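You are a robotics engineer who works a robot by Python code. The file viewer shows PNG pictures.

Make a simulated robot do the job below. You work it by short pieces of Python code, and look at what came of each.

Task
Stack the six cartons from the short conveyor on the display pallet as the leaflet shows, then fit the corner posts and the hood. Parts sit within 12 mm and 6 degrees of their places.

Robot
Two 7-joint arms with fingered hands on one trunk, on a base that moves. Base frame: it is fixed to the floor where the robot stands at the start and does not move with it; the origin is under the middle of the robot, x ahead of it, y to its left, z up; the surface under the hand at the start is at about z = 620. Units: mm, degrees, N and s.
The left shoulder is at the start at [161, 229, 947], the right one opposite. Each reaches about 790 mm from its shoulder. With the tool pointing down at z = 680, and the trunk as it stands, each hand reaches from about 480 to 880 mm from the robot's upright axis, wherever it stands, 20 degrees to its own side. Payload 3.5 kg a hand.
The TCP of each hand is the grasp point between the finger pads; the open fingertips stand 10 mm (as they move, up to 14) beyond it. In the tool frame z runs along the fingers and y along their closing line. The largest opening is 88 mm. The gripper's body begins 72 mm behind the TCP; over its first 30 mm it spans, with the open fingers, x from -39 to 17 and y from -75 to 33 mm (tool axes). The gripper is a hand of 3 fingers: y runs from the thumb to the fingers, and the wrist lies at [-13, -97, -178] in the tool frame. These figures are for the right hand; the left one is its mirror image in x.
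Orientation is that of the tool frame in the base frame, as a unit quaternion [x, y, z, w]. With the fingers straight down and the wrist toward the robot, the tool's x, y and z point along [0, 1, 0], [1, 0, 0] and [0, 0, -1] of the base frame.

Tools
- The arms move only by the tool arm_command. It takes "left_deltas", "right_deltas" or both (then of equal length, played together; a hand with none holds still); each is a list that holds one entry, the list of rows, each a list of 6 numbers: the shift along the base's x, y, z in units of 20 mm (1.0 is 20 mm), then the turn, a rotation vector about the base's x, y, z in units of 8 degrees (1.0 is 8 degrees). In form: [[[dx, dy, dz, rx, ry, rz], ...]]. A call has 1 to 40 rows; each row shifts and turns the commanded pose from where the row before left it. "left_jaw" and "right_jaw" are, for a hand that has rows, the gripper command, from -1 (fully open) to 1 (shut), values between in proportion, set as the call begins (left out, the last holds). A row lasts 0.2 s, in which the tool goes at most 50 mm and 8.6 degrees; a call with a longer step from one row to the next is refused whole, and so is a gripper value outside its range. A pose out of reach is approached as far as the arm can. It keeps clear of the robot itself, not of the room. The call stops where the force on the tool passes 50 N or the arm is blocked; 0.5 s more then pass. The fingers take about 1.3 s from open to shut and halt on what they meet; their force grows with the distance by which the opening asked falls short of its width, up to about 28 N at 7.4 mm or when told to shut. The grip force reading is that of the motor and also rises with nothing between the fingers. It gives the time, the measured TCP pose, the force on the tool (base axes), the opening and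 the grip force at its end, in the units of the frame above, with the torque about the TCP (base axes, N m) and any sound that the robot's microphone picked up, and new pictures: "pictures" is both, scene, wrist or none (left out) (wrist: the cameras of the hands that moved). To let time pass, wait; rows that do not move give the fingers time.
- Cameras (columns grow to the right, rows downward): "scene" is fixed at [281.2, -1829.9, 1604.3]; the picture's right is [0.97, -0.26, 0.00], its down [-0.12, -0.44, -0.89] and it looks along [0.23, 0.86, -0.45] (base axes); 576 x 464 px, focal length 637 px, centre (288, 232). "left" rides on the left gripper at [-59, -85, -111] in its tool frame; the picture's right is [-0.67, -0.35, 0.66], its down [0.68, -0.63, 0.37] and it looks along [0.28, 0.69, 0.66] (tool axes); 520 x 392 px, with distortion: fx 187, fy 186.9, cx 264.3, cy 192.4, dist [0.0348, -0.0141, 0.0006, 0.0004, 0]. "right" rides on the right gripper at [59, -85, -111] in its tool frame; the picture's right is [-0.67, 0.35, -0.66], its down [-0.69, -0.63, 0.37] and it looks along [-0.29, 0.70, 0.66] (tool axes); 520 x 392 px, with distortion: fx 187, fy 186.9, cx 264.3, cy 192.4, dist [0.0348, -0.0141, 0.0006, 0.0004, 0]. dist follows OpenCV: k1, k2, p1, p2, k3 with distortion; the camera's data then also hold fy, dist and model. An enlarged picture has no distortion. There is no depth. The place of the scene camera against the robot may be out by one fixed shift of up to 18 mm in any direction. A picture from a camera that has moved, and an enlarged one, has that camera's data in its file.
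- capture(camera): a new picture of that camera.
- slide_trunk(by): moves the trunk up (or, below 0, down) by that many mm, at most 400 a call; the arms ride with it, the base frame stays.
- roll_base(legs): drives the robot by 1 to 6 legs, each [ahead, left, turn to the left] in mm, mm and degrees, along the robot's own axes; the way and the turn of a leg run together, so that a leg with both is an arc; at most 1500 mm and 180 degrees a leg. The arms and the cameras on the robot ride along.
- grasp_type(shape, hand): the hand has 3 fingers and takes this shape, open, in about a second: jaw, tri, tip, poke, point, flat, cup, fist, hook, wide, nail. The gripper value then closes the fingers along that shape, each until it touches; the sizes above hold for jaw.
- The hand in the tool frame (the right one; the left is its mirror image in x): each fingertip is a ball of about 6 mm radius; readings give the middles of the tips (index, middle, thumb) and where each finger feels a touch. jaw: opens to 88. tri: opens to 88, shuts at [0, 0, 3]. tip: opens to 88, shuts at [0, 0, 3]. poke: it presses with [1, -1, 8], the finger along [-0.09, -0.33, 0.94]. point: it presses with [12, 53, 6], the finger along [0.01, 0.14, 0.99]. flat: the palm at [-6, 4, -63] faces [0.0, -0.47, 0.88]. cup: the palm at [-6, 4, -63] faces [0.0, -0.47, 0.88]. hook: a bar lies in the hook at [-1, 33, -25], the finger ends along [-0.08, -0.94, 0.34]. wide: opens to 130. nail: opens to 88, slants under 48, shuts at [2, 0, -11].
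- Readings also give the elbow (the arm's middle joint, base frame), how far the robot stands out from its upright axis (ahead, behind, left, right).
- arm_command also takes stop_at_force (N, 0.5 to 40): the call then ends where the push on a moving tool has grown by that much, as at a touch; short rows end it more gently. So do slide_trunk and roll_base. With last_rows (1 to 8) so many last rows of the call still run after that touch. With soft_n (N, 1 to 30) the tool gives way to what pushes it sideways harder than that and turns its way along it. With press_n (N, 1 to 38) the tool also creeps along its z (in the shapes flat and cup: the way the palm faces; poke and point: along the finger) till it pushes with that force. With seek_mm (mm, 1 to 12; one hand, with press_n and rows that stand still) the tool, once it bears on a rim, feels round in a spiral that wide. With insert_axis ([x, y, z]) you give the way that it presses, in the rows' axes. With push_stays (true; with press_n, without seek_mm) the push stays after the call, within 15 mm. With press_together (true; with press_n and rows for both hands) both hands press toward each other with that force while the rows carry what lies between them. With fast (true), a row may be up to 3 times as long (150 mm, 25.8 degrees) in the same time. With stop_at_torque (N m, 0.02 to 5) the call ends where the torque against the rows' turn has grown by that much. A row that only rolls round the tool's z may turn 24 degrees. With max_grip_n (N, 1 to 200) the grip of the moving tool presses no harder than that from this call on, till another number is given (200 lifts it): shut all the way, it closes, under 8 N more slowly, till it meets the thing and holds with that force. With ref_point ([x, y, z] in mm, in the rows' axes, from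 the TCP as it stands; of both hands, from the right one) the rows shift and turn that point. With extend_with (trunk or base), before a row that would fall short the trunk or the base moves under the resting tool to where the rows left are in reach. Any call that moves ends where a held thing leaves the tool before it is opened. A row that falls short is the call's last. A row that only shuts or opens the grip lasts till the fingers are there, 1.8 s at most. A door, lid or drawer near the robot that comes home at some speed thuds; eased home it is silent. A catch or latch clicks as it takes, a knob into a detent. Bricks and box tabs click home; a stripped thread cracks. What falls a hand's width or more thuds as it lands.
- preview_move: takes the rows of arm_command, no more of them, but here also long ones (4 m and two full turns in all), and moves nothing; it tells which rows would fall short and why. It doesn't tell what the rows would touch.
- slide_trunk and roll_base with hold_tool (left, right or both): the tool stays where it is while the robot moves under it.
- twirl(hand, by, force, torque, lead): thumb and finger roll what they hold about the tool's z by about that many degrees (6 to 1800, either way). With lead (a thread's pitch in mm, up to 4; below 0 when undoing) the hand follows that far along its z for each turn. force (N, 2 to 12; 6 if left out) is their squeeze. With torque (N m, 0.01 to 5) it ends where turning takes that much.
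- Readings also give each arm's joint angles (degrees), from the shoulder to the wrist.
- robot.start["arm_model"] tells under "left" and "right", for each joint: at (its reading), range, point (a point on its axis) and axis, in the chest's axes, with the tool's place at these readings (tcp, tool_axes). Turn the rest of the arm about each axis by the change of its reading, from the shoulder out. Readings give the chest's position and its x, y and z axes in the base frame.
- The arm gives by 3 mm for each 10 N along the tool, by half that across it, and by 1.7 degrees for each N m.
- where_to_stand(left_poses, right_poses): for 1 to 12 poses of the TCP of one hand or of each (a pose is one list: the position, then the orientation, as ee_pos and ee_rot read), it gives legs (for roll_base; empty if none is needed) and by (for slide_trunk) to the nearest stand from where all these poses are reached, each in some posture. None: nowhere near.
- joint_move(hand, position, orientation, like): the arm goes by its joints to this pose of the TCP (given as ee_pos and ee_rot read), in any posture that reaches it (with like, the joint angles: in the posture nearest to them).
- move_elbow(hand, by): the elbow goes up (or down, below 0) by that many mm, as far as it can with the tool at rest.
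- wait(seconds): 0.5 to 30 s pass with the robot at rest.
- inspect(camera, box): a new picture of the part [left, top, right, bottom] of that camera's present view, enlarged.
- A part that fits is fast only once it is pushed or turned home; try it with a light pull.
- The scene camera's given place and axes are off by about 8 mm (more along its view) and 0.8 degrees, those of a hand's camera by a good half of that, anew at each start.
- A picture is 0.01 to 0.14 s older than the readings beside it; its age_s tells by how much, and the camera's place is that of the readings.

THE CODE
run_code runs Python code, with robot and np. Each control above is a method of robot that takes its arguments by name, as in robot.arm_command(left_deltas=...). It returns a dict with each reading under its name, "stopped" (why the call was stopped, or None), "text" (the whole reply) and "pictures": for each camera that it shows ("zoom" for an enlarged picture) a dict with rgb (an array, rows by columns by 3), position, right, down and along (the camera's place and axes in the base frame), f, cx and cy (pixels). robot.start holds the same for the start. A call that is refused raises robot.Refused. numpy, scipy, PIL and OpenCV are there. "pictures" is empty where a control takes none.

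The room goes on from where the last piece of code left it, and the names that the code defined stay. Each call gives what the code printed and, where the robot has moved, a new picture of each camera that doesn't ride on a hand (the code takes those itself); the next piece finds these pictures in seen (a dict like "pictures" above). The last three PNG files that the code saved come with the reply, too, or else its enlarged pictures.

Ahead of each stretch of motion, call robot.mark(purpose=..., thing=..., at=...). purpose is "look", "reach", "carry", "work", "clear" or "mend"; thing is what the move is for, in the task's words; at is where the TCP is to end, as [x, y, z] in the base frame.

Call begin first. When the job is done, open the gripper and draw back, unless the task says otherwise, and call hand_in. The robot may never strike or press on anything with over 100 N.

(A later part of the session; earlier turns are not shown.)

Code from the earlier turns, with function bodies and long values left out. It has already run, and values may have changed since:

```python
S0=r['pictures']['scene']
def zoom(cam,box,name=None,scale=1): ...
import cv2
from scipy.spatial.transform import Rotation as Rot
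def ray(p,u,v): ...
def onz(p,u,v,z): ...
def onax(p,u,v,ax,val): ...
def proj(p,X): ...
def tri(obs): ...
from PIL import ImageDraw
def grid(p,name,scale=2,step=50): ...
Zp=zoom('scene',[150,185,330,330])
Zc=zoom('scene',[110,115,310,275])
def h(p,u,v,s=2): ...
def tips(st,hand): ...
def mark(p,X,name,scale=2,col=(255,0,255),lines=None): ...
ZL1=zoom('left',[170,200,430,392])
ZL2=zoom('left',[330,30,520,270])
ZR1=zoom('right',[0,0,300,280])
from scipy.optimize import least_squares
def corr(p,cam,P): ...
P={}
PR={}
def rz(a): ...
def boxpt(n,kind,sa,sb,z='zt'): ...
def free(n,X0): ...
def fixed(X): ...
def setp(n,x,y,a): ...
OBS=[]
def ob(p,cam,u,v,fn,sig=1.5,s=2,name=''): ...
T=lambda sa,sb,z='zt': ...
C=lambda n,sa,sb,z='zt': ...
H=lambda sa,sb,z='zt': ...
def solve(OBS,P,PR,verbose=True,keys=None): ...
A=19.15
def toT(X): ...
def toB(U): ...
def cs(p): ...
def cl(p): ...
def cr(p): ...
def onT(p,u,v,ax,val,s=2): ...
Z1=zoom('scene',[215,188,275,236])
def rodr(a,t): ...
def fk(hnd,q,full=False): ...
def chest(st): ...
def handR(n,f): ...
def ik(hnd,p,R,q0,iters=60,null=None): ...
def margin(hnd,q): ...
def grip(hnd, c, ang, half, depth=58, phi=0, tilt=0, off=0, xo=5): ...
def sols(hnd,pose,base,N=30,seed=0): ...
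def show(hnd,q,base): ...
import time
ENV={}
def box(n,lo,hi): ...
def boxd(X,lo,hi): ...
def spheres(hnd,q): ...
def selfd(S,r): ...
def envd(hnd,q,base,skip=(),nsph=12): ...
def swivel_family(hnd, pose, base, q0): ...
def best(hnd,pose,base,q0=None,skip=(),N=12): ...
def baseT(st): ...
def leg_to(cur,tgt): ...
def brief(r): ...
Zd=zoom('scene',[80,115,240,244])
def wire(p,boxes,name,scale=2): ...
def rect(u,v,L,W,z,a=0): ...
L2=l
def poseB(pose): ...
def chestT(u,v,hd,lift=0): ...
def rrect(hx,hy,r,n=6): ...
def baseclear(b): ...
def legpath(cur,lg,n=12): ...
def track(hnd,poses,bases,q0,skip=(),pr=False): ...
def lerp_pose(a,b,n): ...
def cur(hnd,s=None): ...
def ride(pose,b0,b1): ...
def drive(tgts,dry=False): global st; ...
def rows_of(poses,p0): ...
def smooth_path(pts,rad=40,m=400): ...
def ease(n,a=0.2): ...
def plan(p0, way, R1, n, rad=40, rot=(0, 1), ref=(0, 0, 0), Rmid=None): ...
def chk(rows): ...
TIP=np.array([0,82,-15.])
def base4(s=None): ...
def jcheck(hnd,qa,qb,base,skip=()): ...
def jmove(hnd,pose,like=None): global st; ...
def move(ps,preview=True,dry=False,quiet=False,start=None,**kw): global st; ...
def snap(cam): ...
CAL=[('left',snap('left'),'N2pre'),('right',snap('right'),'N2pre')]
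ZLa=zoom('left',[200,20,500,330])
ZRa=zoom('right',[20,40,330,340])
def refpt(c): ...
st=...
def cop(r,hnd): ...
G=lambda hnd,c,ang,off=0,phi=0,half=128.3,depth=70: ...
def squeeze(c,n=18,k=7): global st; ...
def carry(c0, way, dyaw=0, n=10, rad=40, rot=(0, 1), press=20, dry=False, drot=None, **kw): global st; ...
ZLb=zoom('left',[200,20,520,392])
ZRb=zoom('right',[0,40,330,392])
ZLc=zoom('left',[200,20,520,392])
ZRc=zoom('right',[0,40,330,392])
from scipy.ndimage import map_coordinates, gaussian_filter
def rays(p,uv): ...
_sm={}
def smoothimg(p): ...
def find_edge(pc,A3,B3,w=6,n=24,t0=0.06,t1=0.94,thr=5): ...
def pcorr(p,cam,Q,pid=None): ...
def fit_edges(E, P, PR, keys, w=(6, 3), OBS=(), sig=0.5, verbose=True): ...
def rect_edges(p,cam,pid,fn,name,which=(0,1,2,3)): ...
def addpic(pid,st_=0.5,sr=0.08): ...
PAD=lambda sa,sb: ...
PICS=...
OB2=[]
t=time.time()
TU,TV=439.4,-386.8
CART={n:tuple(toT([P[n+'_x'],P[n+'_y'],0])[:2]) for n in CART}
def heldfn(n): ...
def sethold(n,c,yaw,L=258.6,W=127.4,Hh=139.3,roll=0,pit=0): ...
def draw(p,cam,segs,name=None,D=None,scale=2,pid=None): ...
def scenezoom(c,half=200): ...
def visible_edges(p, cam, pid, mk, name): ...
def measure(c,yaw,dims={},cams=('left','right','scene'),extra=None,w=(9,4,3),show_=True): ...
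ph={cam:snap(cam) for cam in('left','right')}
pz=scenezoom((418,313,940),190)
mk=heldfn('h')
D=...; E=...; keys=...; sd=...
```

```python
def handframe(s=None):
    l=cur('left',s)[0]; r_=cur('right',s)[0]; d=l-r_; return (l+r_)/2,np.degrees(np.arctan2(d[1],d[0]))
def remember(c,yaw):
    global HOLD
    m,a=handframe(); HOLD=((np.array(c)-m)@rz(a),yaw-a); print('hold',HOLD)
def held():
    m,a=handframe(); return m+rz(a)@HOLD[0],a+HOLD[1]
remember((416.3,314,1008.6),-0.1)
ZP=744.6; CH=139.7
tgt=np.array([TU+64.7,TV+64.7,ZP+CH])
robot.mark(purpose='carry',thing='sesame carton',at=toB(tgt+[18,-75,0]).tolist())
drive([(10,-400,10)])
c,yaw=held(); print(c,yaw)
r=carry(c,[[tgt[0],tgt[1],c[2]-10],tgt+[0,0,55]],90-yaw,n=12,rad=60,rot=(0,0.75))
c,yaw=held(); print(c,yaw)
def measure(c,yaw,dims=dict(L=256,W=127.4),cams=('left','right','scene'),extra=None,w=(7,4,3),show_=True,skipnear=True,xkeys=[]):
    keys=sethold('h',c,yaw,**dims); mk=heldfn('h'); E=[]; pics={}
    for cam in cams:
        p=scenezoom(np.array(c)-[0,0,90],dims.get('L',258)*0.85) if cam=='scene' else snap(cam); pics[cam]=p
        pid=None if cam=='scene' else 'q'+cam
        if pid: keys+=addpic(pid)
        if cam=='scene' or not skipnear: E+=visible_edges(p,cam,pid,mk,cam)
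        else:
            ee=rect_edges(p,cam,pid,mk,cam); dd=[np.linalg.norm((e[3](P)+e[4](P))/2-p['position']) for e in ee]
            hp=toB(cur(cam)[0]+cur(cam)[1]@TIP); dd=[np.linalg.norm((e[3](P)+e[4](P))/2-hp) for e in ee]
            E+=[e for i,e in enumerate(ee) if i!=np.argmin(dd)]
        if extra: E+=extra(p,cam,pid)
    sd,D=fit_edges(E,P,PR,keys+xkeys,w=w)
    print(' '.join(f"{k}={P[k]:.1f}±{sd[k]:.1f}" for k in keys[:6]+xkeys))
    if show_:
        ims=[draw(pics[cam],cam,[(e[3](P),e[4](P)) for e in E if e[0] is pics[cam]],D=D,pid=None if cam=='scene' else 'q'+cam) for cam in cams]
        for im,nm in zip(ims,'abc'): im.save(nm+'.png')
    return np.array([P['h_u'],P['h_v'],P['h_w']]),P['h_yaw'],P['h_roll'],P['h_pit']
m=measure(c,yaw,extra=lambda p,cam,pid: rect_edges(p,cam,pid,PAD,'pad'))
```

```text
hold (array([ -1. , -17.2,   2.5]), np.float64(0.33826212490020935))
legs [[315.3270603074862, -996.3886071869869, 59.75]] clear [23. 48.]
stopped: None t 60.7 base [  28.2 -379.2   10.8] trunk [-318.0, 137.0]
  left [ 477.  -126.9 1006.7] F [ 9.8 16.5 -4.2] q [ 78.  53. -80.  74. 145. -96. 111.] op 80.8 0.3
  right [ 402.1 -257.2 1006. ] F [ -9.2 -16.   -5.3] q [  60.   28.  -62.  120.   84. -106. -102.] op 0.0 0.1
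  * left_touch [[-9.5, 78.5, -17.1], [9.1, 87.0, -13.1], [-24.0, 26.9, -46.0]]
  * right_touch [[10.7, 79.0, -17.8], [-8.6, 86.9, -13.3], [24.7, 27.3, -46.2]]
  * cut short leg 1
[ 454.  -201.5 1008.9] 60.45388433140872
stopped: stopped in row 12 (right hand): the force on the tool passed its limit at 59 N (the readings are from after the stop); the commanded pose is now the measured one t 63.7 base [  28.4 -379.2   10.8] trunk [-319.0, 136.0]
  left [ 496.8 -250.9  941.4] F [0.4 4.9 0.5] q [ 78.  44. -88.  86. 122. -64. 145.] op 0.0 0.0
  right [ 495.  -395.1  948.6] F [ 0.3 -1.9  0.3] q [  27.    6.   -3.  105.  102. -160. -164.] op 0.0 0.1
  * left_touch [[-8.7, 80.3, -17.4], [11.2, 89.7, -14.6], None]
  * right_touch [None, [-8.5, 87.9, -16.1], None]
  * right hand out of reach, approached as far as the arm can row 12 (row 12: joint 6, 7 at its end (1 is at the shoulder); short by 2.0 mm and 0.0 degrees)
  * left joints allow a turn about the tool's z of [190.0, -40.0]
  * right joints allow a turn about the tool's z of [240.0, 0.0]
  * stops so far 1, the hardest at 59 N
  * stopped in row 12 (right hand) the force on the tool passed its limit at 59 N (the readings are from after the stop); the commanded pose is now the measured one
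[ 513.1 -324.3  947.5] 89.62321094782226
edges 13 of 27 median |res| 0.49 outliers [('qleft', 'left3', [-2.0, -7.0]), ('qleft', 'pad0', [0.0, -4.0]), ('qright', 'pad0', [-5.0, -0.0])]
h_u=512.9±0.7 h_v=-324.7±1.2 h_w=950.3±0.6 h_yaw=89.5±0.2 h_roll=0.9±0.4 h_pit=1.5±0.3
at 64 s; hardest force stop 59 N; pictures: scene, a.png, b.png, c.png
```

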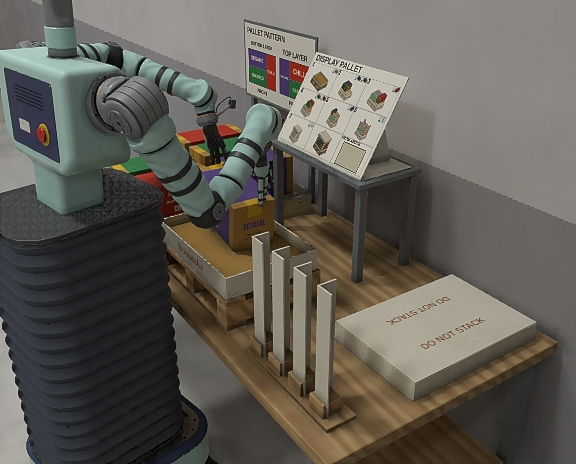

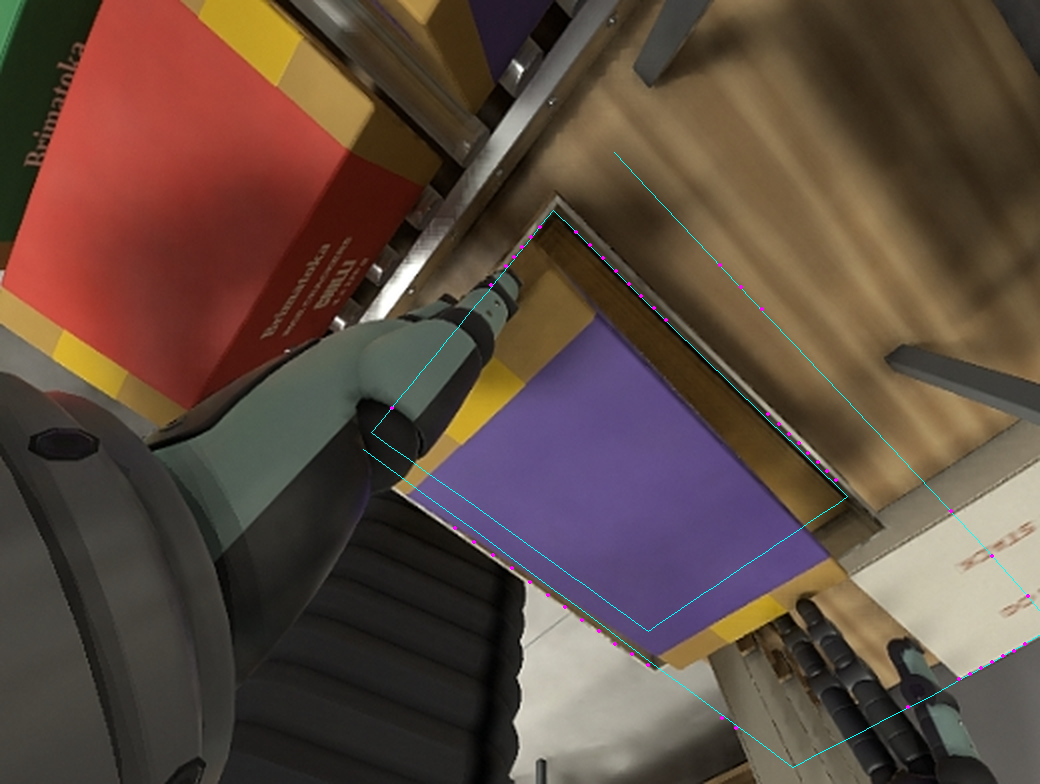

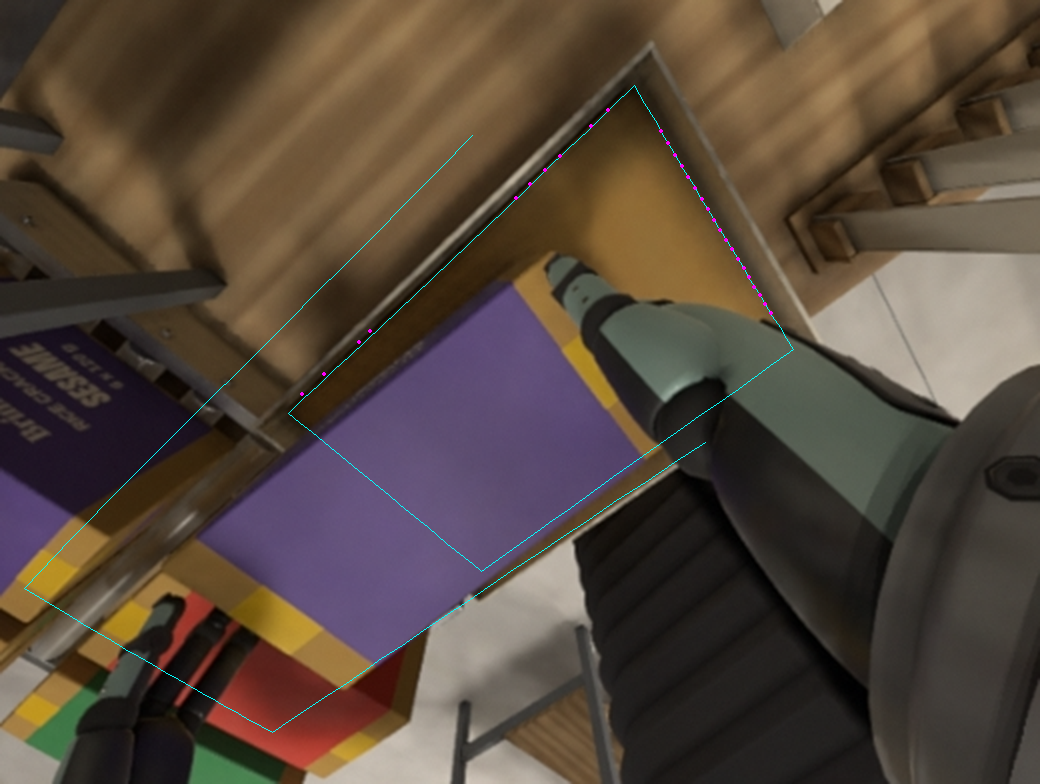

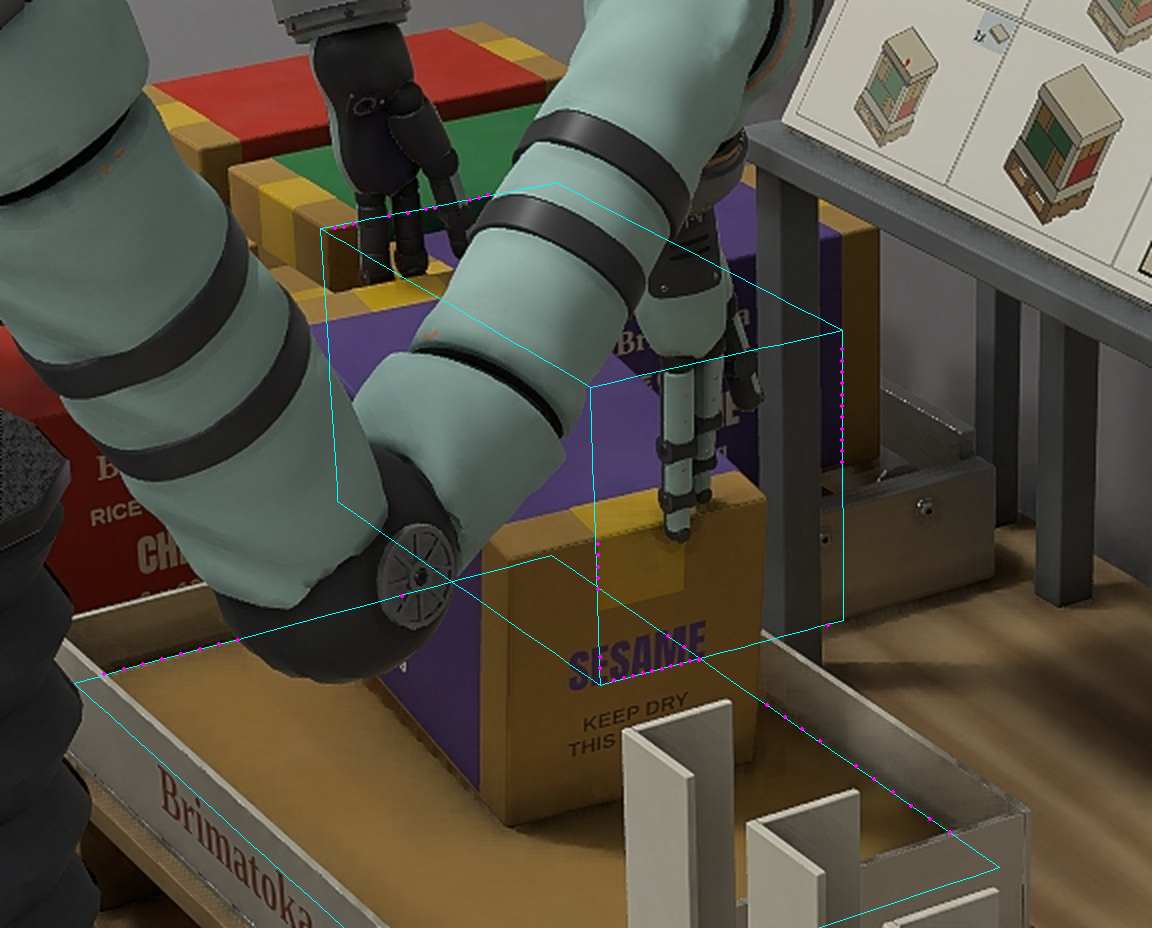

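```python
print(r['text'])
print('elbows',toT(r['left_elbow']),toT(r['right_elbow']))
pz=scenezoom((480,-340,820),230); pl=snap('left'); prr=snap('right')
for q in [(483,540),(506,560),(766,493),(504,825)]: pass
print([onT(cl(pl),*q,2,884.3) for q in [(535,243),(850,578),(676,670)]])
print([onT(cr(prr),*q,2,884.3) for q in [(550,252),(163,573),(343,690)]])
```

```text
time_s: 63.7
left_ee_pos: [551.6, -74.1, 941.4]
left_ee_rot: [-0.138, 0.857, -0.49, 0.079]
left_ft_force: [-1.2, 4.8, 0.5]
left_ft_torque: [0.36, 0.15, 0.03]
left_opening: 0.0
left_grip_force: 0.0
left_shape: flat
left_fingertips: [[-9.6, 81.7, -22.5], [11.1, 90.7, -19.1], [-34.0, 47.2, -40.2]]
left_touch: [[-8.7, 80.3, -17.4], [11.2, 89.7, -14.6], -]
left_joint angles: [77.9, 43.5, -87.5, 85.8, 121.6, -63.8, 145.4]
left_elbow: [249.6, 123.4, 1214.8]
right_ee_pos: [597.2, -210.9, 948.6]
right_ee_rot: [0.862, 0.156, -0.088, -0.475]
right_ft_force: [0.9, -1.7, 0.3]
right_ft_torque: [-0.14, -0.07, 0.0]
right_opening: 0.0
right_grip_force: 0.1
right_shape: flat
right_fingertips: [[9.2, 78.5, -17.8], [-9.0, 91.7, -19.8], [34.7, 46.9, -39.9]]
right_touch: [-, [-8.5, 87.9, -16.1], -]
right_joint angles: [26.8, 5.9, -3.1, 105.4, 101.6, -159.6, -164.4]
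right_elbow: [436.3, -479.0, 979.1]
right hand out of reach, approached as far as the arm can: row 12 (row 12: joint 6, 7 at its end (1 is at the shoulder); short by 2.0 mm and 0.0 degrees)
left joints allow a turn about the tool's z of: [190.0, -40.0]
right joints allow a turn about the tool's z of: [240.0, 0.0]
trunk travel left (down, up): [-319.0, 136.0]
robot x, y, heading: [151.2, -348.9, 29.9]
stands out: [572.0, 262.0, 428.0, 309.0]
chest position: [146.2, -351.5, 1242.8]
chest axes: [[0.8638, 0.5005, -0.0573], [-0.5013, 0.8653, 0.0006], [0.0499, 0.0282, 0.9984]]
stops so far: 1, the hardest at 59 N
stopped in row 12 (right hand): the force on the tool passed its limit at 59 N (the readings are from after the stop); the commanded pose is now the measured one
elbows [ 276.3   34.7 1214.8] [ 255.  -595.6  979.1]
[array([ 544.4, -192.3,  884.3]), array([ 527.6, -463.8,  884.3]), array([ 400.3, -452.4,  884.3])]
[array([ 533.2, -455.3,  884.3]), array([ 543. , -154.1,  884.3]), array([ 397.1, -147.8,  884.3])]
at 64 s; pictures: 139_zoom.png
```

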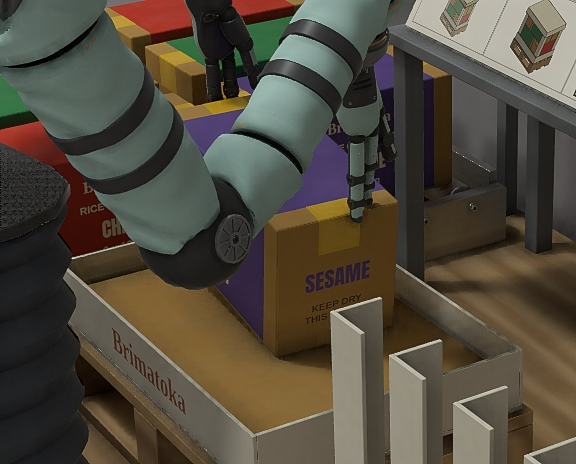

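```python
keys=sethold('h',(468,-322,893),89,L=256,W=127.4); mk=heldfn('h')
for k in keys: PR[k]=(P[k],50)
pc=corr(pz,'scene',P)
pz0=scenezoom(np.array([513.1,-324.3,947.5])-[0,0,90],256*.85)
O=[(pl,'left',535/2,243/2,mk(1,-1),1,'a'),(pl,'left',850/2,578/2,mk(-1,-1),1,'b'),(pl,'left',676/2,670/2,mk(-1,1),1,'c'),(prr,'right',550/2,252/2,mk(-1,-1),1,'d'),(prr,'right',163/2,573/2,mk(1,-1),1,'e'),(prr,'right',343/2,690/2,mk(1,1),1,'f'),
(pz0,'scene',506/2,560/2,mk(-1,1),1,'g'),(pz0,'scene',767/2,493/2,mk(-1,-1),1,'h'),(pz0,'scene',505/2,826/2,mk(-1,1,1),1,'i')]
solve(O,P,PR,keys=keys); print({k:round(P[k],1) for k in keys})
m=measure(np.array([P['h_u'],P['h_v'],P['h_w']]),P['h_yaw'],dims=dict(L=256,W=127.4,roll=P['h_roll'],pit=P['h_pit']),skipnear=False,w=(4,3))
print([toT(mk(a,b,1)(P)) for a in(1,-1) for b in (1,-1)])
for hnd in ('left','right'): print(toT(tips(st,hnd)))
```

```text
left a (535.0, 243.0) [13.2 12.8]
  left b (850.0, 578.0) [  0.9 -10.9]
  left c (676.0, 670.0) [ 1.8 -6. ]
  right f (343.0, 690.0) [ 4.7 -0. ]
  scene g (506.0, 560.0) [-1.6 -3.7]
  scene h (767.0, 493.0) [-4.1 -2.1]
rms 1.4379672241851038
{'h_u': np.float64(475.1), 'h_v': np.float64(-323.6), 'h_w': np.float64(899.6), 'h_yaw': np.float64(87.3), 'h_roll': np.float64(-0.6), 'h_pit': np.float64(-6.2)}
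edges 15 of 20 median |res| 0.53 outliers [('qleft', 'left(1, -1, 0)(1, -1, 1)', [4.0, -0.0])]
h_u=476.2±0.5 h_v=-326.9±0.8 h_w=900.2±0.5 h_yaw=87.0±0.1 h_roll=-0.2±0.2 h_pit=-6.9±0.1
[array([ 420.7, -179.9,  777.1]), array([ 547.9, -186.6,  777.6]), array([ 407.4, -433.7,  746.2]), array([ 534.6, -440.4,  746.7])]
[[ 507.3 -190.3  882.4]
 [ 486.6 -188.3  872.9]
 [ 531.6 -192.9  921.1]]
[[ 505.4 -451.8  891.7]
 [ 487.4 -461.   881.6]
 [ 531.1 -453.   930.1]]
at 64 s; pictures: a.png, b.png, c.png
```

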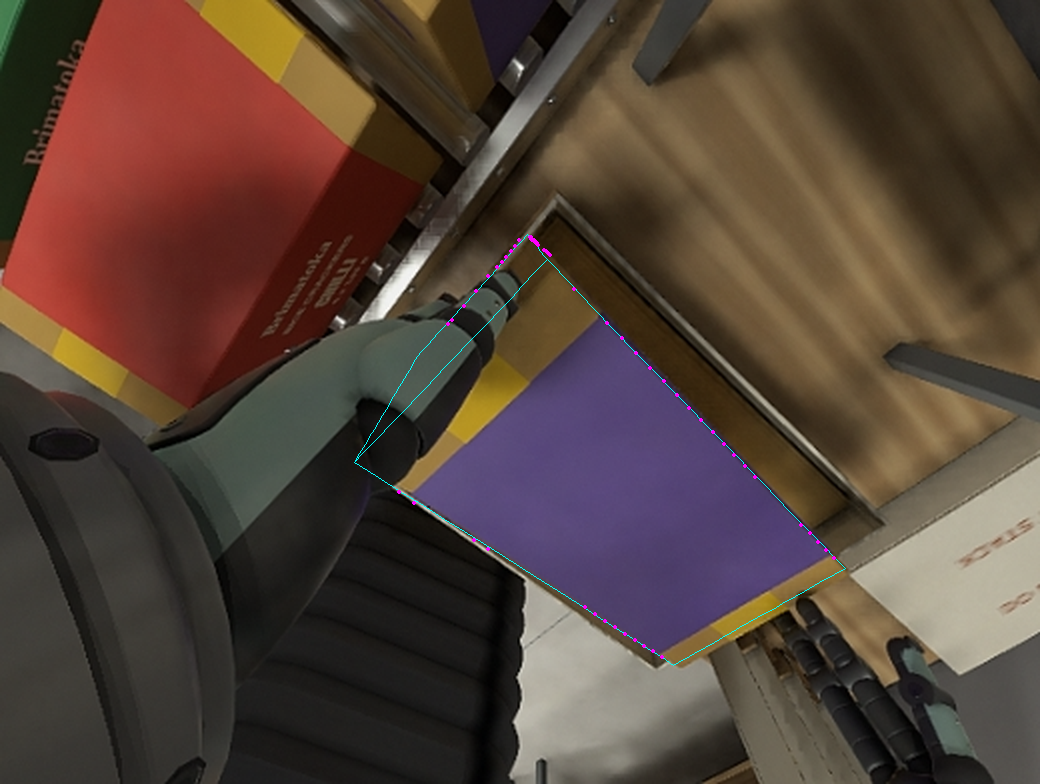

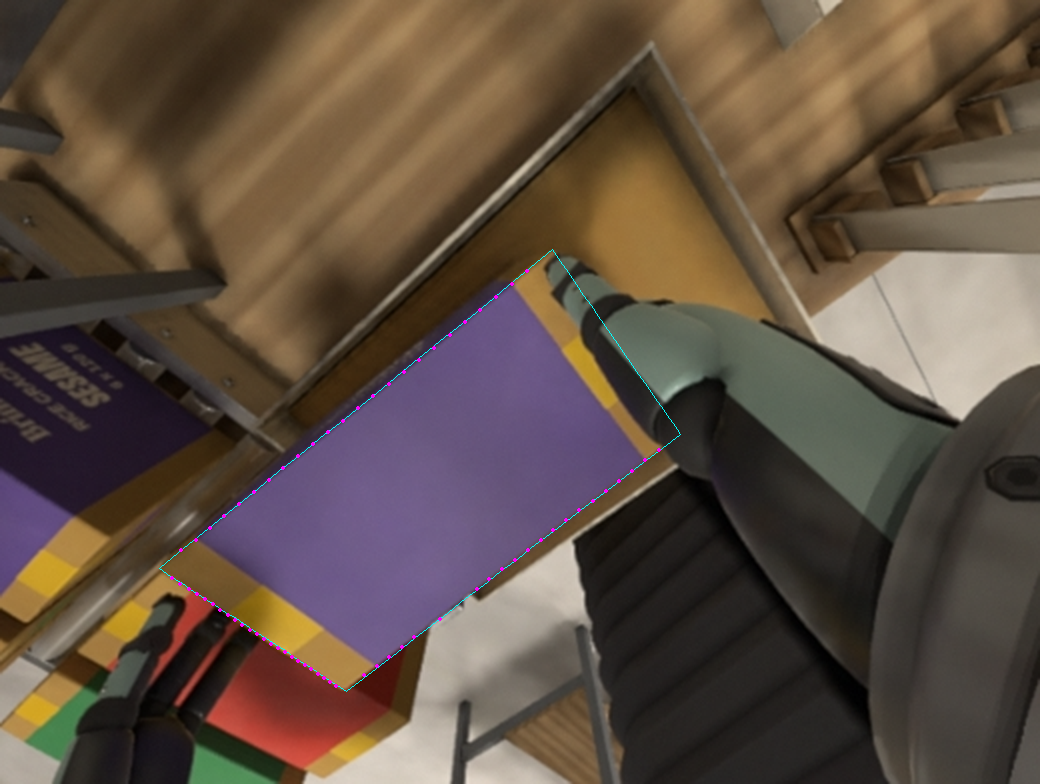

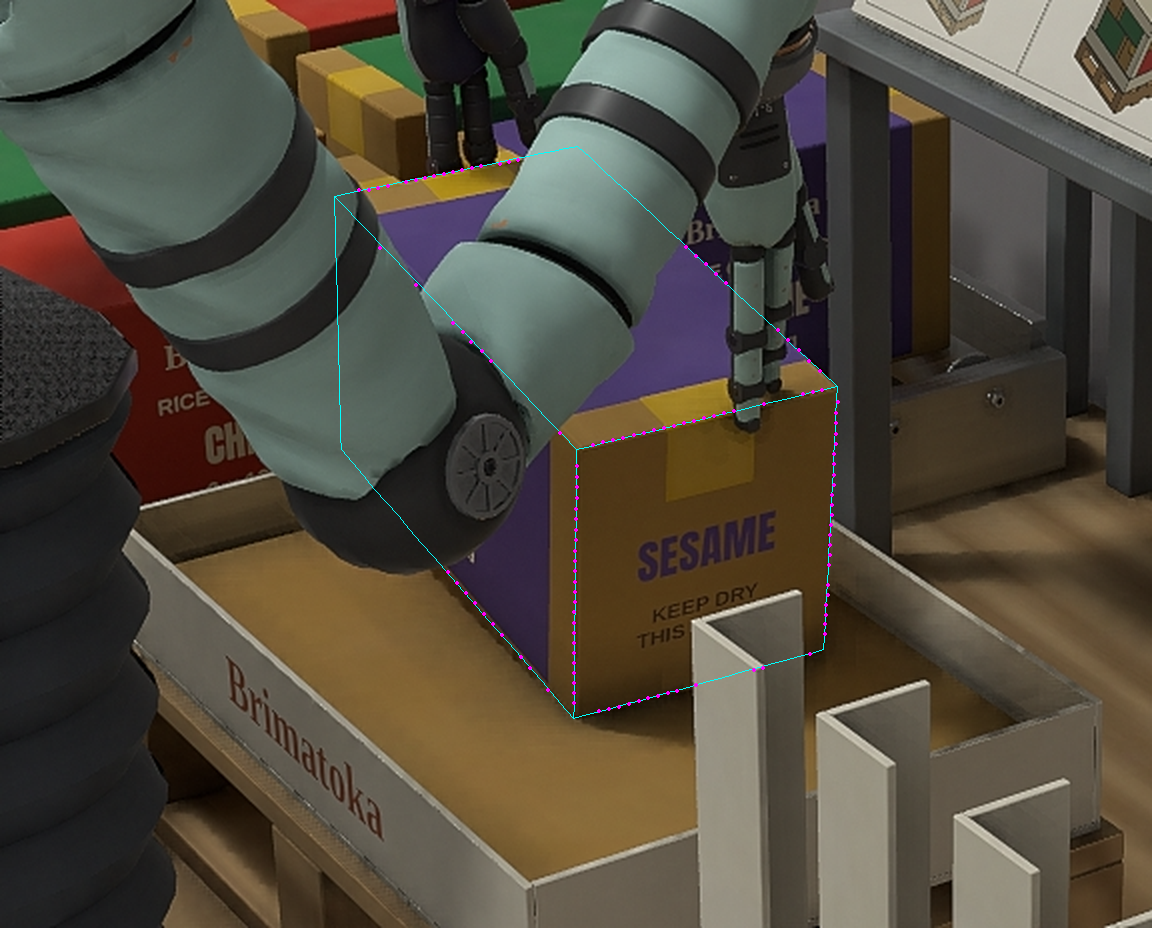

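```python
for n in ['N2']: ENV.pop(n,None)
def branches(hnd,pose,base):
    out={}
    for nm,seeds in (('neg',[[60,35,-70,80,110,-90,120],[50,25,-65,100,70,-90,-125],[70,40,-60,90,130,-90,-160]]),('pos',[[70,40,-70,80,-90,70,-60],[70,40,-80,70,-90,70,-130],[90,10,-90,110,-140,80,60],[70,40,-70,90,-100,70,0]])):
        bs=None
        for s_ in seeds:
            for qq in swivel_family(hnd,pose,base,s_)[::2]:
                if (qq[5]<0)!=(nm=='neg') or qq[2]>20: continue
                S,rr=spheres(hnd,qq); sc=min(margin(hnd,qq),selfd(S,rr)/2)
                if bs is None or sc>bs[0]: bs=(round(sc),qq.round(0).tolist())
        out[nm]=bs
    return out
t=time.time()
for phi in (0,30):
    print('phi',phi)
    for nm,c_,ang,base in [('place back',(504,-322,900),90,(28,-379,11,280)),('place front',(375,-322,900),90,(-30,-379,11,280)),('pick N1',(415,143,900),0,(20,300,-40,280)),('pick N1b',(415,143,900),0,(20,380,-50,280))]:
        for hnd in ('left','right'): print(nm,hnd,branches(hnd,G(hnd,c_,ang,phi=phi),base))
print(time.time()-t)
```

```text
phi 0
place back left {'neg': (36, [78.0, 42.0, -97.0, 83.0, 124.0, -52.0, 136.0]), 'pos': (61, [69.0, 42.0, -84.0, 83.0, -97.0, 62.0, -71.0])}
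place back right {'neg': None, 'pos': (40, [53.0, 55.0, -70.0, 104.0, -120.0, 62.0, -40.0])}
place front left {'neg': (30, [89.0, 46.0, -117.0, 102.0, 119.0, -31.0, 140.0]), 'pos': (42, [81.0, 50.0, -105.0, 102.0, -90.0, 41.0, -54.0])}
place front right {'neg': None, 'pos': (25, [39.0, 55.0, -61.0, 119.0, -137.0, 72.0, -34.0])}
pick N1 left {'neg': (43, [48.0, 41.0, -43.0, 68.0, 121.0, -118.0, 106.0]), 'pos': (30, [70.0, 50.0, -89.0, 68.0, -90.0, 86.0, -142.0])}
pick N1 right {'neg': (35, [85.0, 12.0, -104.0, 109.0, 64.0, -75.0, -68.0]), 'pos': (17, [112.0, -0.0, -123.0, 109.0, -147.0, 47.0, 108.0])}
pick N1b left {'neg': (44, [48.0, 43.0, -41.0, 64.0, 120.0, -114.0, 108.0]), 'pos': (34, [68.0, 52.0, -87.0, 65.0, -88.0, 85.0, -138.0])}
pick N1b right {'neg': (40, [86.0, 17.0, -104.0, 104.0, 64.0, -62.0, -90.0]), 'pos': (21, [105.0, 8.0, -121.0, 104.0, -143.0, 41.0, 86.0])}
phi 30
place back left {'neg': (38, [17.0, 23.0, -27.0, 106.0, 62.0, -82.0, 133.0]), 'pos': (16, [49.0, 50.0, -73.0, 107.0, -148.0, 46.0, -43.0])}
place back right {'neg': (24, [-0.0, 13.0, -18.0, 120.0, 43.0, -90.0, 145.0]), 'pos': None}
place front left {'neg': (24, [1.0, 15.0, -19.0, 120.0, 58.0, -93.0, 128.0]), 'pos': (4, [33.0, 53.0, -63.0, 121.0, -160.0, 56.0, -46.0])}
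place front right {'neg': (14, [-10.0, 18.0, -27.0, 130.0, 36.0, -87.0, 152.0]), 'pos': None}
pick N1 left {'neg': (52, [24.0, 38.0, -13.0, 80.0, 112.0, -107.0, 79.0]), 'pos': (15, [41.0, 60.0, -56.0, 81.0, -88.0, 71.0, -157.0])}
pick N1 right {'neg': (16, [51.0, -7.0, -88.0, 93.0, 64.0, -140.0, -70.0]), 'pos': (8, [96.0, -15.0, -112.0, 93.0, -155.0, 100.0, 63.0])}
pick N1b left {'neg': (55, [22.0, 40.0, -11.0, 80.0, 109.0, -100.0, 82.0]), 'pos': (23, [33.0, 59.0, -44.0, 81.0, -95.0, 70.0, -149.0])}
pick N1b right {'neg': (23, [62.0, 0.0, -93.0, 96.0, 60.0, -120.0, -84.0]), 'pos': (11, [104.0, -12.0, -119.0, 95.0, -149.0, 82.0, 68.0])}
7.165637016296387
at 64 s; pictures: none, as the robot has not moved
```

```python
def br2(hnd,pose,base):
    o=branches(hnd,pose,base); return '  '.join(f"{k}:{v[0]} {[int(x) for x in v[1]]}" if v else f"{k}:--" for k,v in o.items())
t=time.time()
for phi in (0,15,30):
    print('phi',phi)
    for nm,c_,ang,base in [('pickF L0',(715,143,838),90,(-25,143,0,0)),('pickF L100',(715,143,838),90,(0,143,0,100)),('top back L280',(504,-452,1024),0,(20,-180,-45,280)),('top back L100',(504,-452,1024),0,(-10,-120,-45,100)),('top front L280',(345,-452,1024),0,(-60,-150,-45,280)),('top left L280',(439,-228,1024),90,(-30,-228,0,280)),('top left L100',(439,-228,1024),90,(-120,-228,0,100))]:
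        for hnd in ('left','right'): print(' ',nm,hnd,br2(hnd,G(hnd,c_,ang,phi=phi,half=64),base))
print(time.time()-t)
```

```text
phi 0
  pickF L0 left neg:15 [119, 41, -77, 54, 144, -95, 157]  pos:52 [113, 39, -62, 54, -109, 103, -82]
  pickF L0 right neg:15 [119, 42, -77, 55, 144, -95, 157]  pos:53 [117, 41, -73, 55, -98, 97, -81]
  pickF L100 left neg:26 [99, 31, -72, 45, 132, -88, 146]  pos:43 [96, 30, -64, 45, -108, 92, -86]
  pickF L100 right neg:26 [99, 31, -72, 45, 133, -88, 146]  pos:43 [93, 28, -54, 45, -119, 97, -88]
  top back L280 left neg:28 [70, 38, -48, 49, 136, -128, 115]  pos:23 [85, 43, -91, 50, -87, 104, -149]
  top back L280 right neg:36 [97, 13, -90, 76, 98, -65, -121]  pos:36 [92, 13, -83, 75, -125, 71, 21]
  top back L100 left neg:--  pos:18 [121, 53, -91, 52, -94, 130, -154]
  top back L100 right neg:44 [112, 21, -53, 80, 113, -113, -108]  pos:41 [122, 27, -69, 80, -118, 95, 8]
  top front L280 left neg:32 [64, 32, -40, 65, 132, -132, 133]  pos:42 [85, 43, -86, 66, -88, 96, -130]
  top front L280 right neg:45 [73, 24, -67, 99, 86, -92, -111]  pos:45 [102, 28, -100, 99, -117, 56, 40]
  top left L280 left neg:23 [113, 43, -123, 104, 141, -32, 146]  pos:40 [65, 44, -59, 104, -121, 87, -48]
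  top left L280 right neg:24 [112, 44, -122, 104, 140, -32, 146]  pos:40 [65, 45, -59, 104, -121, 87, -49]
  top left L100 left neg:21 [92, 42, -33, 96, 141, -129, -151]  pos:48 [99, 50, -46, 96, -115, 114, -56]
  top left L100 right neg:21 [92, 43, -33, 96, 141, -129, -151]  pos:47 [102, 53, -51, 97, -108, 108, -54]
phi 15
  pickF L0 left neg:23 [132, 52, -103, 79, 137, -59, 149]  pos:55 [115, 51, -74, 79, -102, 77, -62]
  pickF L0 right neg:23 [132, 52, -103, 80, 137, -59, 149]  pos:55 [115, 52, -74, 80, -102, 77, -62]
  pickF L100 left neg:31 [113, 43, -105, 73, 131, -46, 141]  pos:65 [100, 44, -82, 73, -98, 61, -62]
  pickF L100 right neg:31 [112, 43, -105, 73, 131, -46, 141]  pos:65 [100, 44, -82, 73, -98, 61, -62]
  top back L280 left neg:38 [54, 39, -24, 67, 125, -126, 111]  pos:28 [73, 55, -74, 68, -89, 90, -144]
  top back L280 right neg:29 [98, 6, -90, 75, 89, -79, -109]  pos:29 [101, 6, -94, 75, -130, 75, 29]
  top back L100 left neg:7 [92, 55, -35, 70, 157, -139, 137]  pos:31 [111, 66, -76, 71, -88, 111, -141]
  top back L100 right neg:39 [115, 16, -57, 82, 109, -123, -101]  pos:34 [128, 22, -76, 82, -127, 100, 10]
  top front L280 left neg:42 [53, 38, -32, 81, 122, -116, 121]  pos:47 [74, 54, -73, 82, -90, 82, -125]
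  top front L280 right neg:44 [98, 21, -94, 100, 85, -80, -97]  pos:38 [113, 18, -109, 100, -125, 61, 51]
  top left L280 left neg:16 [119, 42, -131, 117, 70, -16, -155]  pos:26 [67, 50, -68, 118, -134, 74, -31]
  top left L280 right neg:17 [118, 42, -130, 117, 70, -16, -155]  pos:26 [63, 49, -64, 118, -136, 78, -35]
  top left L100 left neg:27 [84, 38, -24, 111, 129, -137, -145]  pos:32 [93, 51, -40, 112, -127, 110, -50]
  top left L100 right neg:27 [84, 38, -24, 111, 129, -136, -145]  pos:32 [93, 52, -40, 112, -127, 110, -50]
phi 30
  pickF L0 left neg:--  pos:47 [122, 59, -90, 97, -109, 54, -39]
  pickF L0 right neg:0 [96, 51, -51, 97, 93, -83, 172]  pos:47 [122, 59, -90, 97, -109, 54, -40]
  pickF L100 left neg:26 [59, 3, -1, 88, 56, -110, 143]  pos:49 [106, 49, -97, 90, -115, 39, -31]
  pickF L100 right neg:26 [58, 3, -1, 88, 57, -111, 143]  pos:50 [105, 49, -97, 90, -114, 38, -31]
  top back L280 left neg:46 [42, 38, -12, 76, 118, -117, 99]  pos:26 [56, 59, -54, 77, -91, 81, -146]
  top back L280 right neg:20 [89, -3, -82, 71, 78, -103, -103]  pos:20 [102, -3, -97, 71, -144, 88, 27]
  top back L100 left neg:19 [77, 57, -18, 83, 145, -125, 125]  pos:35 [89, 71, -47, 84, -92, 101, -137]
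  top back L100 right neg:31 [123, 14, -70, 82, 108, -122, -97]  pos:26 [135, 16, -85, 82, -133, 104, 11]
  top front L280 left neg:51 [39, 34, -17, 91, 113, -112, 109]  pos:45 [65, 61, -70, 92, -83, 63, -127]
  top front L280 right neg:35 [92, 12, -90, 97, 83, -105, -88]  pos:29 [117, 6, -113, 97, -132, 74, 54]
  top left L280 left neg:17 [111, 43, -126, 127, 34, -42, -117]  pos:6 [79, 53, -90, 128, -158, 63, -4]
  top left L280 right neg:17 [111, 44, -126, 127, 34, -42, -117]  pos:6 [79, 54, -90, 128, -158, 63, -4]
  top left L100 left neg:19 [79, 37, -23, 125, 114, -136, -146]  pos:19 [87, 50, -36, 125, -145, 112, -48]
  top left L100 right neg:19 [80, 41, -26, 125, 112, -129, -149]  pos:18 [87, 51, -37, 126, -144, 110, -47]
22.109422206878662
at 64 s; pictures: none, as the robot has not moved
```

```python
def GT(hnd,c,yaw,roll,pit,**kw):
    p,R=G(hnd,(0,0,0),0,**kw); Q=rz(yaw)@Rot.from_rotvec(np.radians([roll,pit,0])).as_matrix(); return np.array(c)+Q@p,Q@R
mS=m
box('S',(407,-462,745),(548,-180,915))
p,R=cur('right'); tp=p+R@TIP
ps={'right':plan((p,R),[tp+[-5,-20,15],tp+[-25,-45,75]],rz(-25)@R,6,ref=TIP,rad=15)}
q,info=track('right',ps['right'],[base4()]*6,st['right_joint angles'],pr=True)
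move(ps,dry=True)
pre=GT('right',mS[0]+[0,0,120],*mS[1:],off=14)
b=branches('right',pre,base4()); print(b)
jcheck('right',q,b['pos'][1],base4())
```

```text
[  29.   16.  -10.  104.   99. -143. -168.] 0 86 (38, 'post0', 3)
[  30.   25.  -15.  108.  101. -135. -163.] 0 109 (23, 'post0', 3)
[  32.   32.  -18.  111.  102. -129. -157.] 0 125 (33, 'post0', 3)
[  33.   37.  -21.  114.  103. -124. -150.] 0 139 (51, 'post0', 3)
[  36.   43.  -24.  117.  105. -121. -144.] 0 151 (72, 'post0', 3)
[  37.   47.  -26.  119.  105. -117. -141.] 0 158 (89, 'post0', 3)
every row is in reach
right fingertips at the last pose, as now bent (base frame): [[614.0, -316.0, 969.0], [595.0, -324.0, 958.0], [637.0, -321.0, 1007.0]]
{'neg': None, 'pos': (22, [34.0, 56.0, -35.0, 122.0, -130.0, 88.0, -44.0])}
[ 471. -497.  962.] 158 (89, 'post0', 3)
[ 527. -468.  979.] 160 (91, 'post0', 3)
[ 587. -442. 1022.] 162 (93, 'post0', 3)
[ 625. -415. 1089.] 163 (95, 'post0', 3)
[ 624. -384. 1160.] 165 (97, 'post1', 3)
[ 582. -348. 1205.] 166 (99, 'post1', 3)
[ 519. -315. 1202.] 168 (101, 'post1', 3)
[ 461. -303. 1148.] 169 (103, 'post1', 3)
[ 429. -324. 1064.] 171 (105, 'post1', 3)
[ 426. -383.  982.] 172 (107, 'post1', 3)
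[ 441. -468.  928.] 174 (92, 'S', 11)
at 64 s; pictures: scene
```

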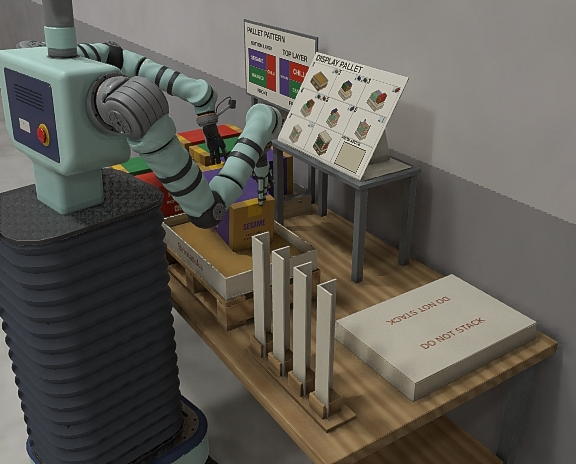

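```python
ps={'right':plan((p,R),[tp+[-5,-14,22],tp+[-15,-25,80]],rz(-25)@R,6,ref=TIP,rad=15)}
q,info=track('right',ps['right'],[base4()]*6,st['right_joint angles'],pr=True)
robot.mark(purpose='mend',thing='grip the slipped sesame carton anew',at=toB(pre[0]).tolist())
r=move(ps); print(toT(r['right_elbow']))
pre=GT('right',mS[0]+[0,0,125],*mS[1:],off=22)
r=jmove('right',pre,like=[45,60,-50,120,-125,80,-42]); print(toT(r['right_elbow']))
m=measure(mS[0],mS[1],dims=dict(L=256,W=127.4,roll=mS[2],pit=mS[3]),skipnear=False,w=(4,3))
```

```text
[  30.   16.  -11.  104.   99. -143. -167.] 0 86 (38, 'post0', 3)
[  31.   25.  -16.  107.  101. -135. -162.] 0 108 (26, 'post0', 3)
[  33.   31.  -20.  110.  102. -129. -156.] 0 124 (36, 'post0', 3)
[  36.   36.  -23.  112.  103. -124. -149.] 0 137 (55, 'post0', 3)
[  39.   41.  -26.  115.  104. -121. -143.] 0 148 (77, 'post0', 3)
[  41.   44.  -28.  116.  104. -117. -139.] 0 155 (94, 'post0', 3)
stopped: None t 65.6 base [  28.2 -379.2   10.8] trunk [-319.0, 136.0]
  left [ 494.1 -252.3  942. ] F [1.  1.1 0.2] q [ 78.  43. -87.  86. 122. -64. 145.] op 0.0 0.1
  right [ 498.8 -425.3 1033.3] F [0.2 0.  0. ] q [  34.   32.  -16.  120.  108. -139. -131.] op 0.0 0.0
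  * left_touch [None, [8.8, 84.9, -11.6], None]
  * right joints allow a turn about the tool's z of [250.0, -270.0]
  * stops so far 1, the hardest at 59 N
[ 314.3 -702.1 1038.1]
stopped: None t 69.5 base [  28.2 -379.2   10.8] trunk [-319.0, 136.0]
  left [ 494.4 -253.9  942.7] F [-0.1 -0.4  0.8] q [ 78.  43. -87.  86. 122. -64. 145.] op 0.0 0.1
  right [ 442.6 -428.5 1007.5] F [-0.1  0.7  0.2] q [  40.   66.  -45.  125. -121.   75.  -37.] op 0.0 0.0
  * stops so far 1, the hardest at 59 N
[ 307.  -819.  1155.5]
edges 11 of 20 median |res| 0.66 outliers [('qleft', 'left(1, -1, 1)(1, 1, 1)', [6.0, 4.0]), ('qright', 'right(-1, 1, 0)(1, 1, 0)', [5.0, -0.0])]
h_u=475.4±0.5 h_v=-331.7±0.7 h_w=903.2±0.6 h_yaw=86.9±0.2 h_roll=-0.2±0.3 h_pit=-7.6±0.2
at 69 s; pictures: scene, a.png, b.png, c.png
```

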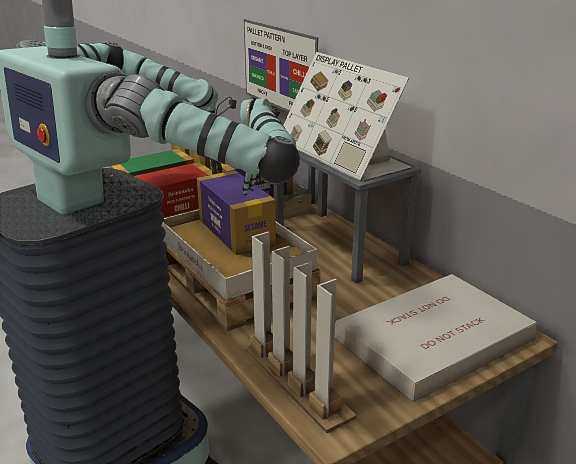

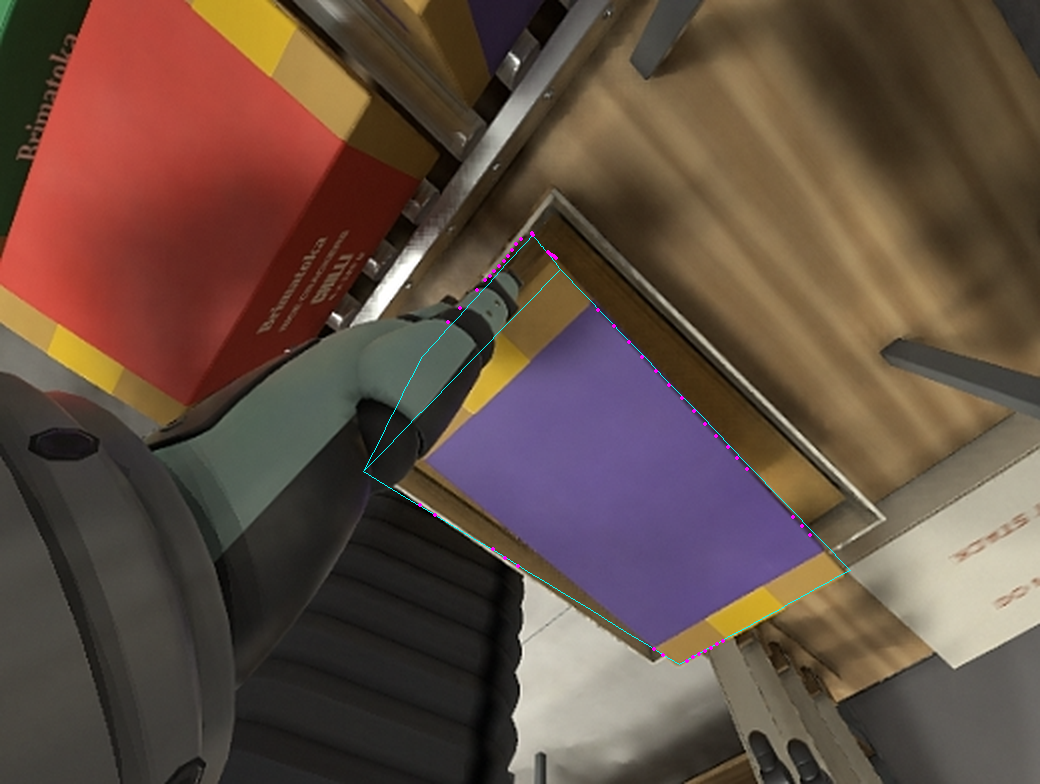

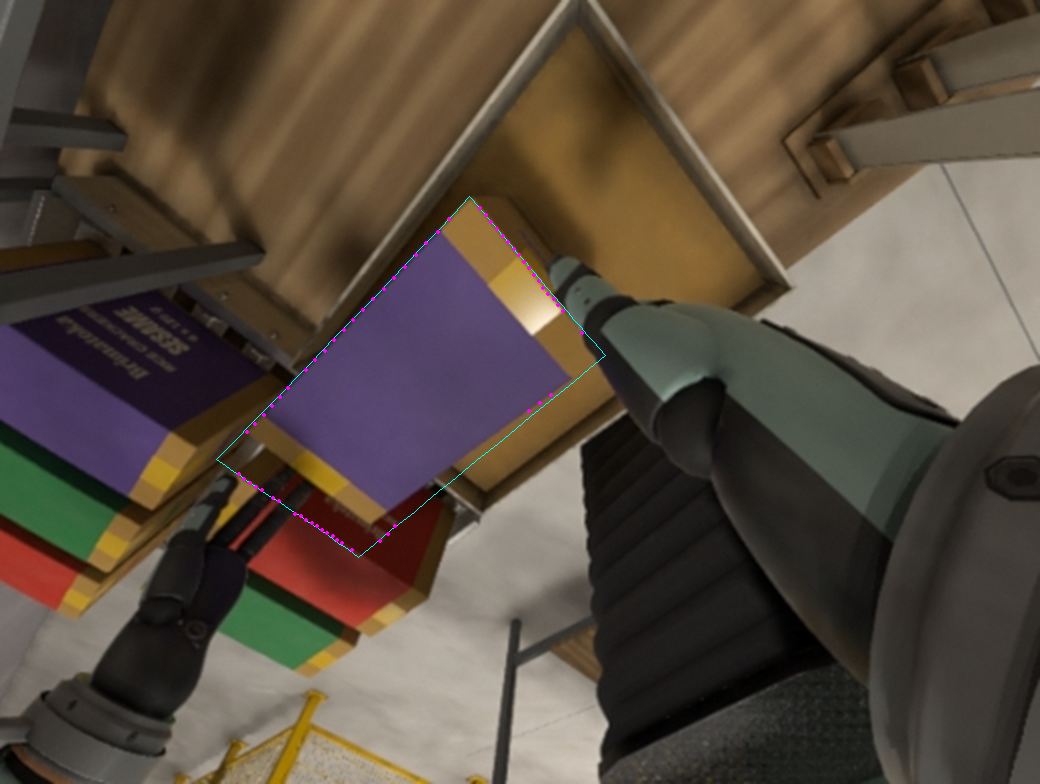

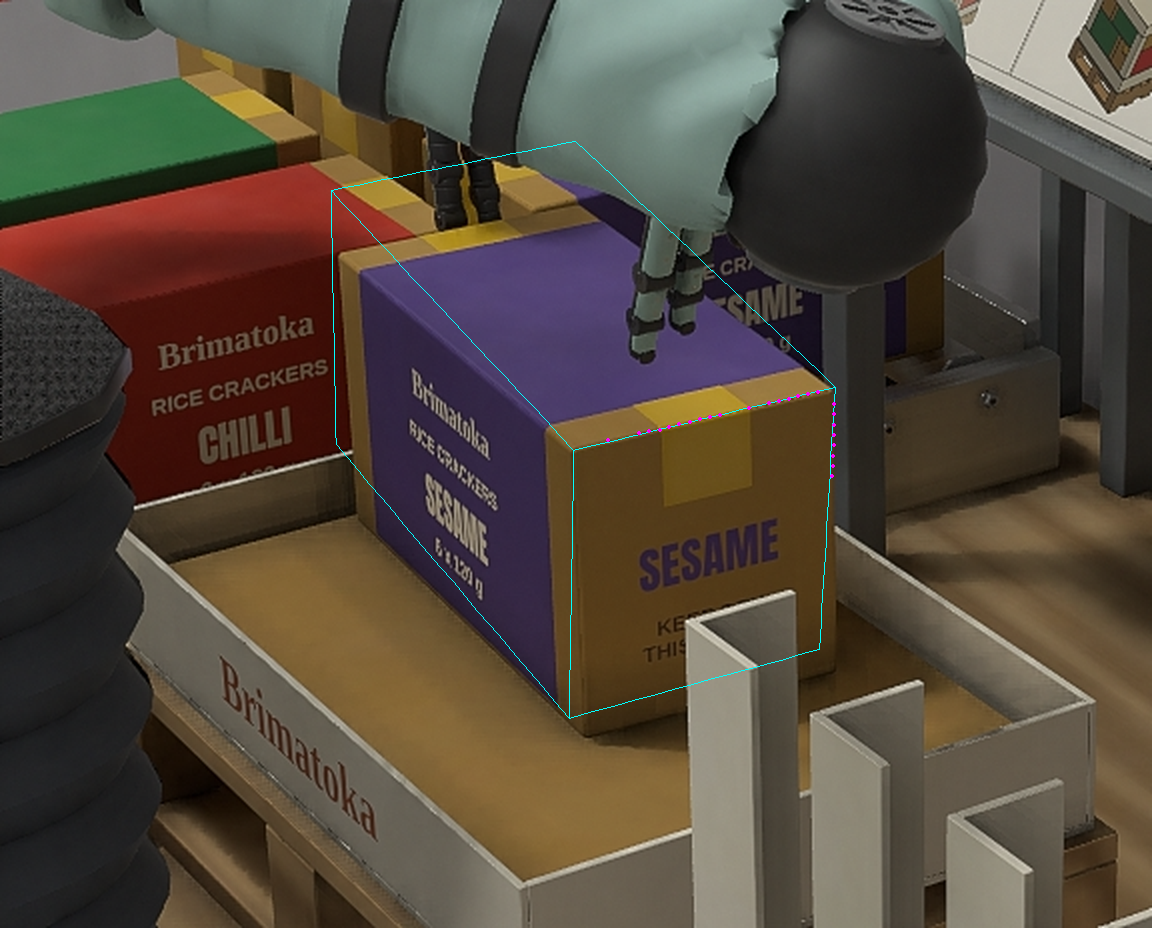

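```python
pr2=snap('right')
pts=[onT(cr(pr2),*q,2,884.3) for q in [(470,197),(247,430),(374,524)]]; print(pts)
c=(pts[0]+pts[2])/2
m=measure(c,88,skipnear=False,w=(6,4,3),extra=lambda p,cam,pid: rect_edges(p,cam,pid,PAD,'pad'))
```

```text
[array([ 532.1, -461.8,  884.3]), array([ 549.8, -206.4,  884.3]), array([ 420.1, -198.3,  884.3])]
edges 26 of 32 median |res| 0.52 outliers [('qleft', 'pad0', [-4.0, -3.0]), ('qright', 'right(-1, 1, 0)(-1, 1, 1)', [5.0, 3.0])]
h_u=475.7±0.3 h_v=-330.7±0.5 h_w=886.7±0.3 h_yaw=86.1±0.1 h_roll=-0.1±0.2 h_pit=-0.0±0.1
at 69 s; pictures: a.png, b.png, c.png
```

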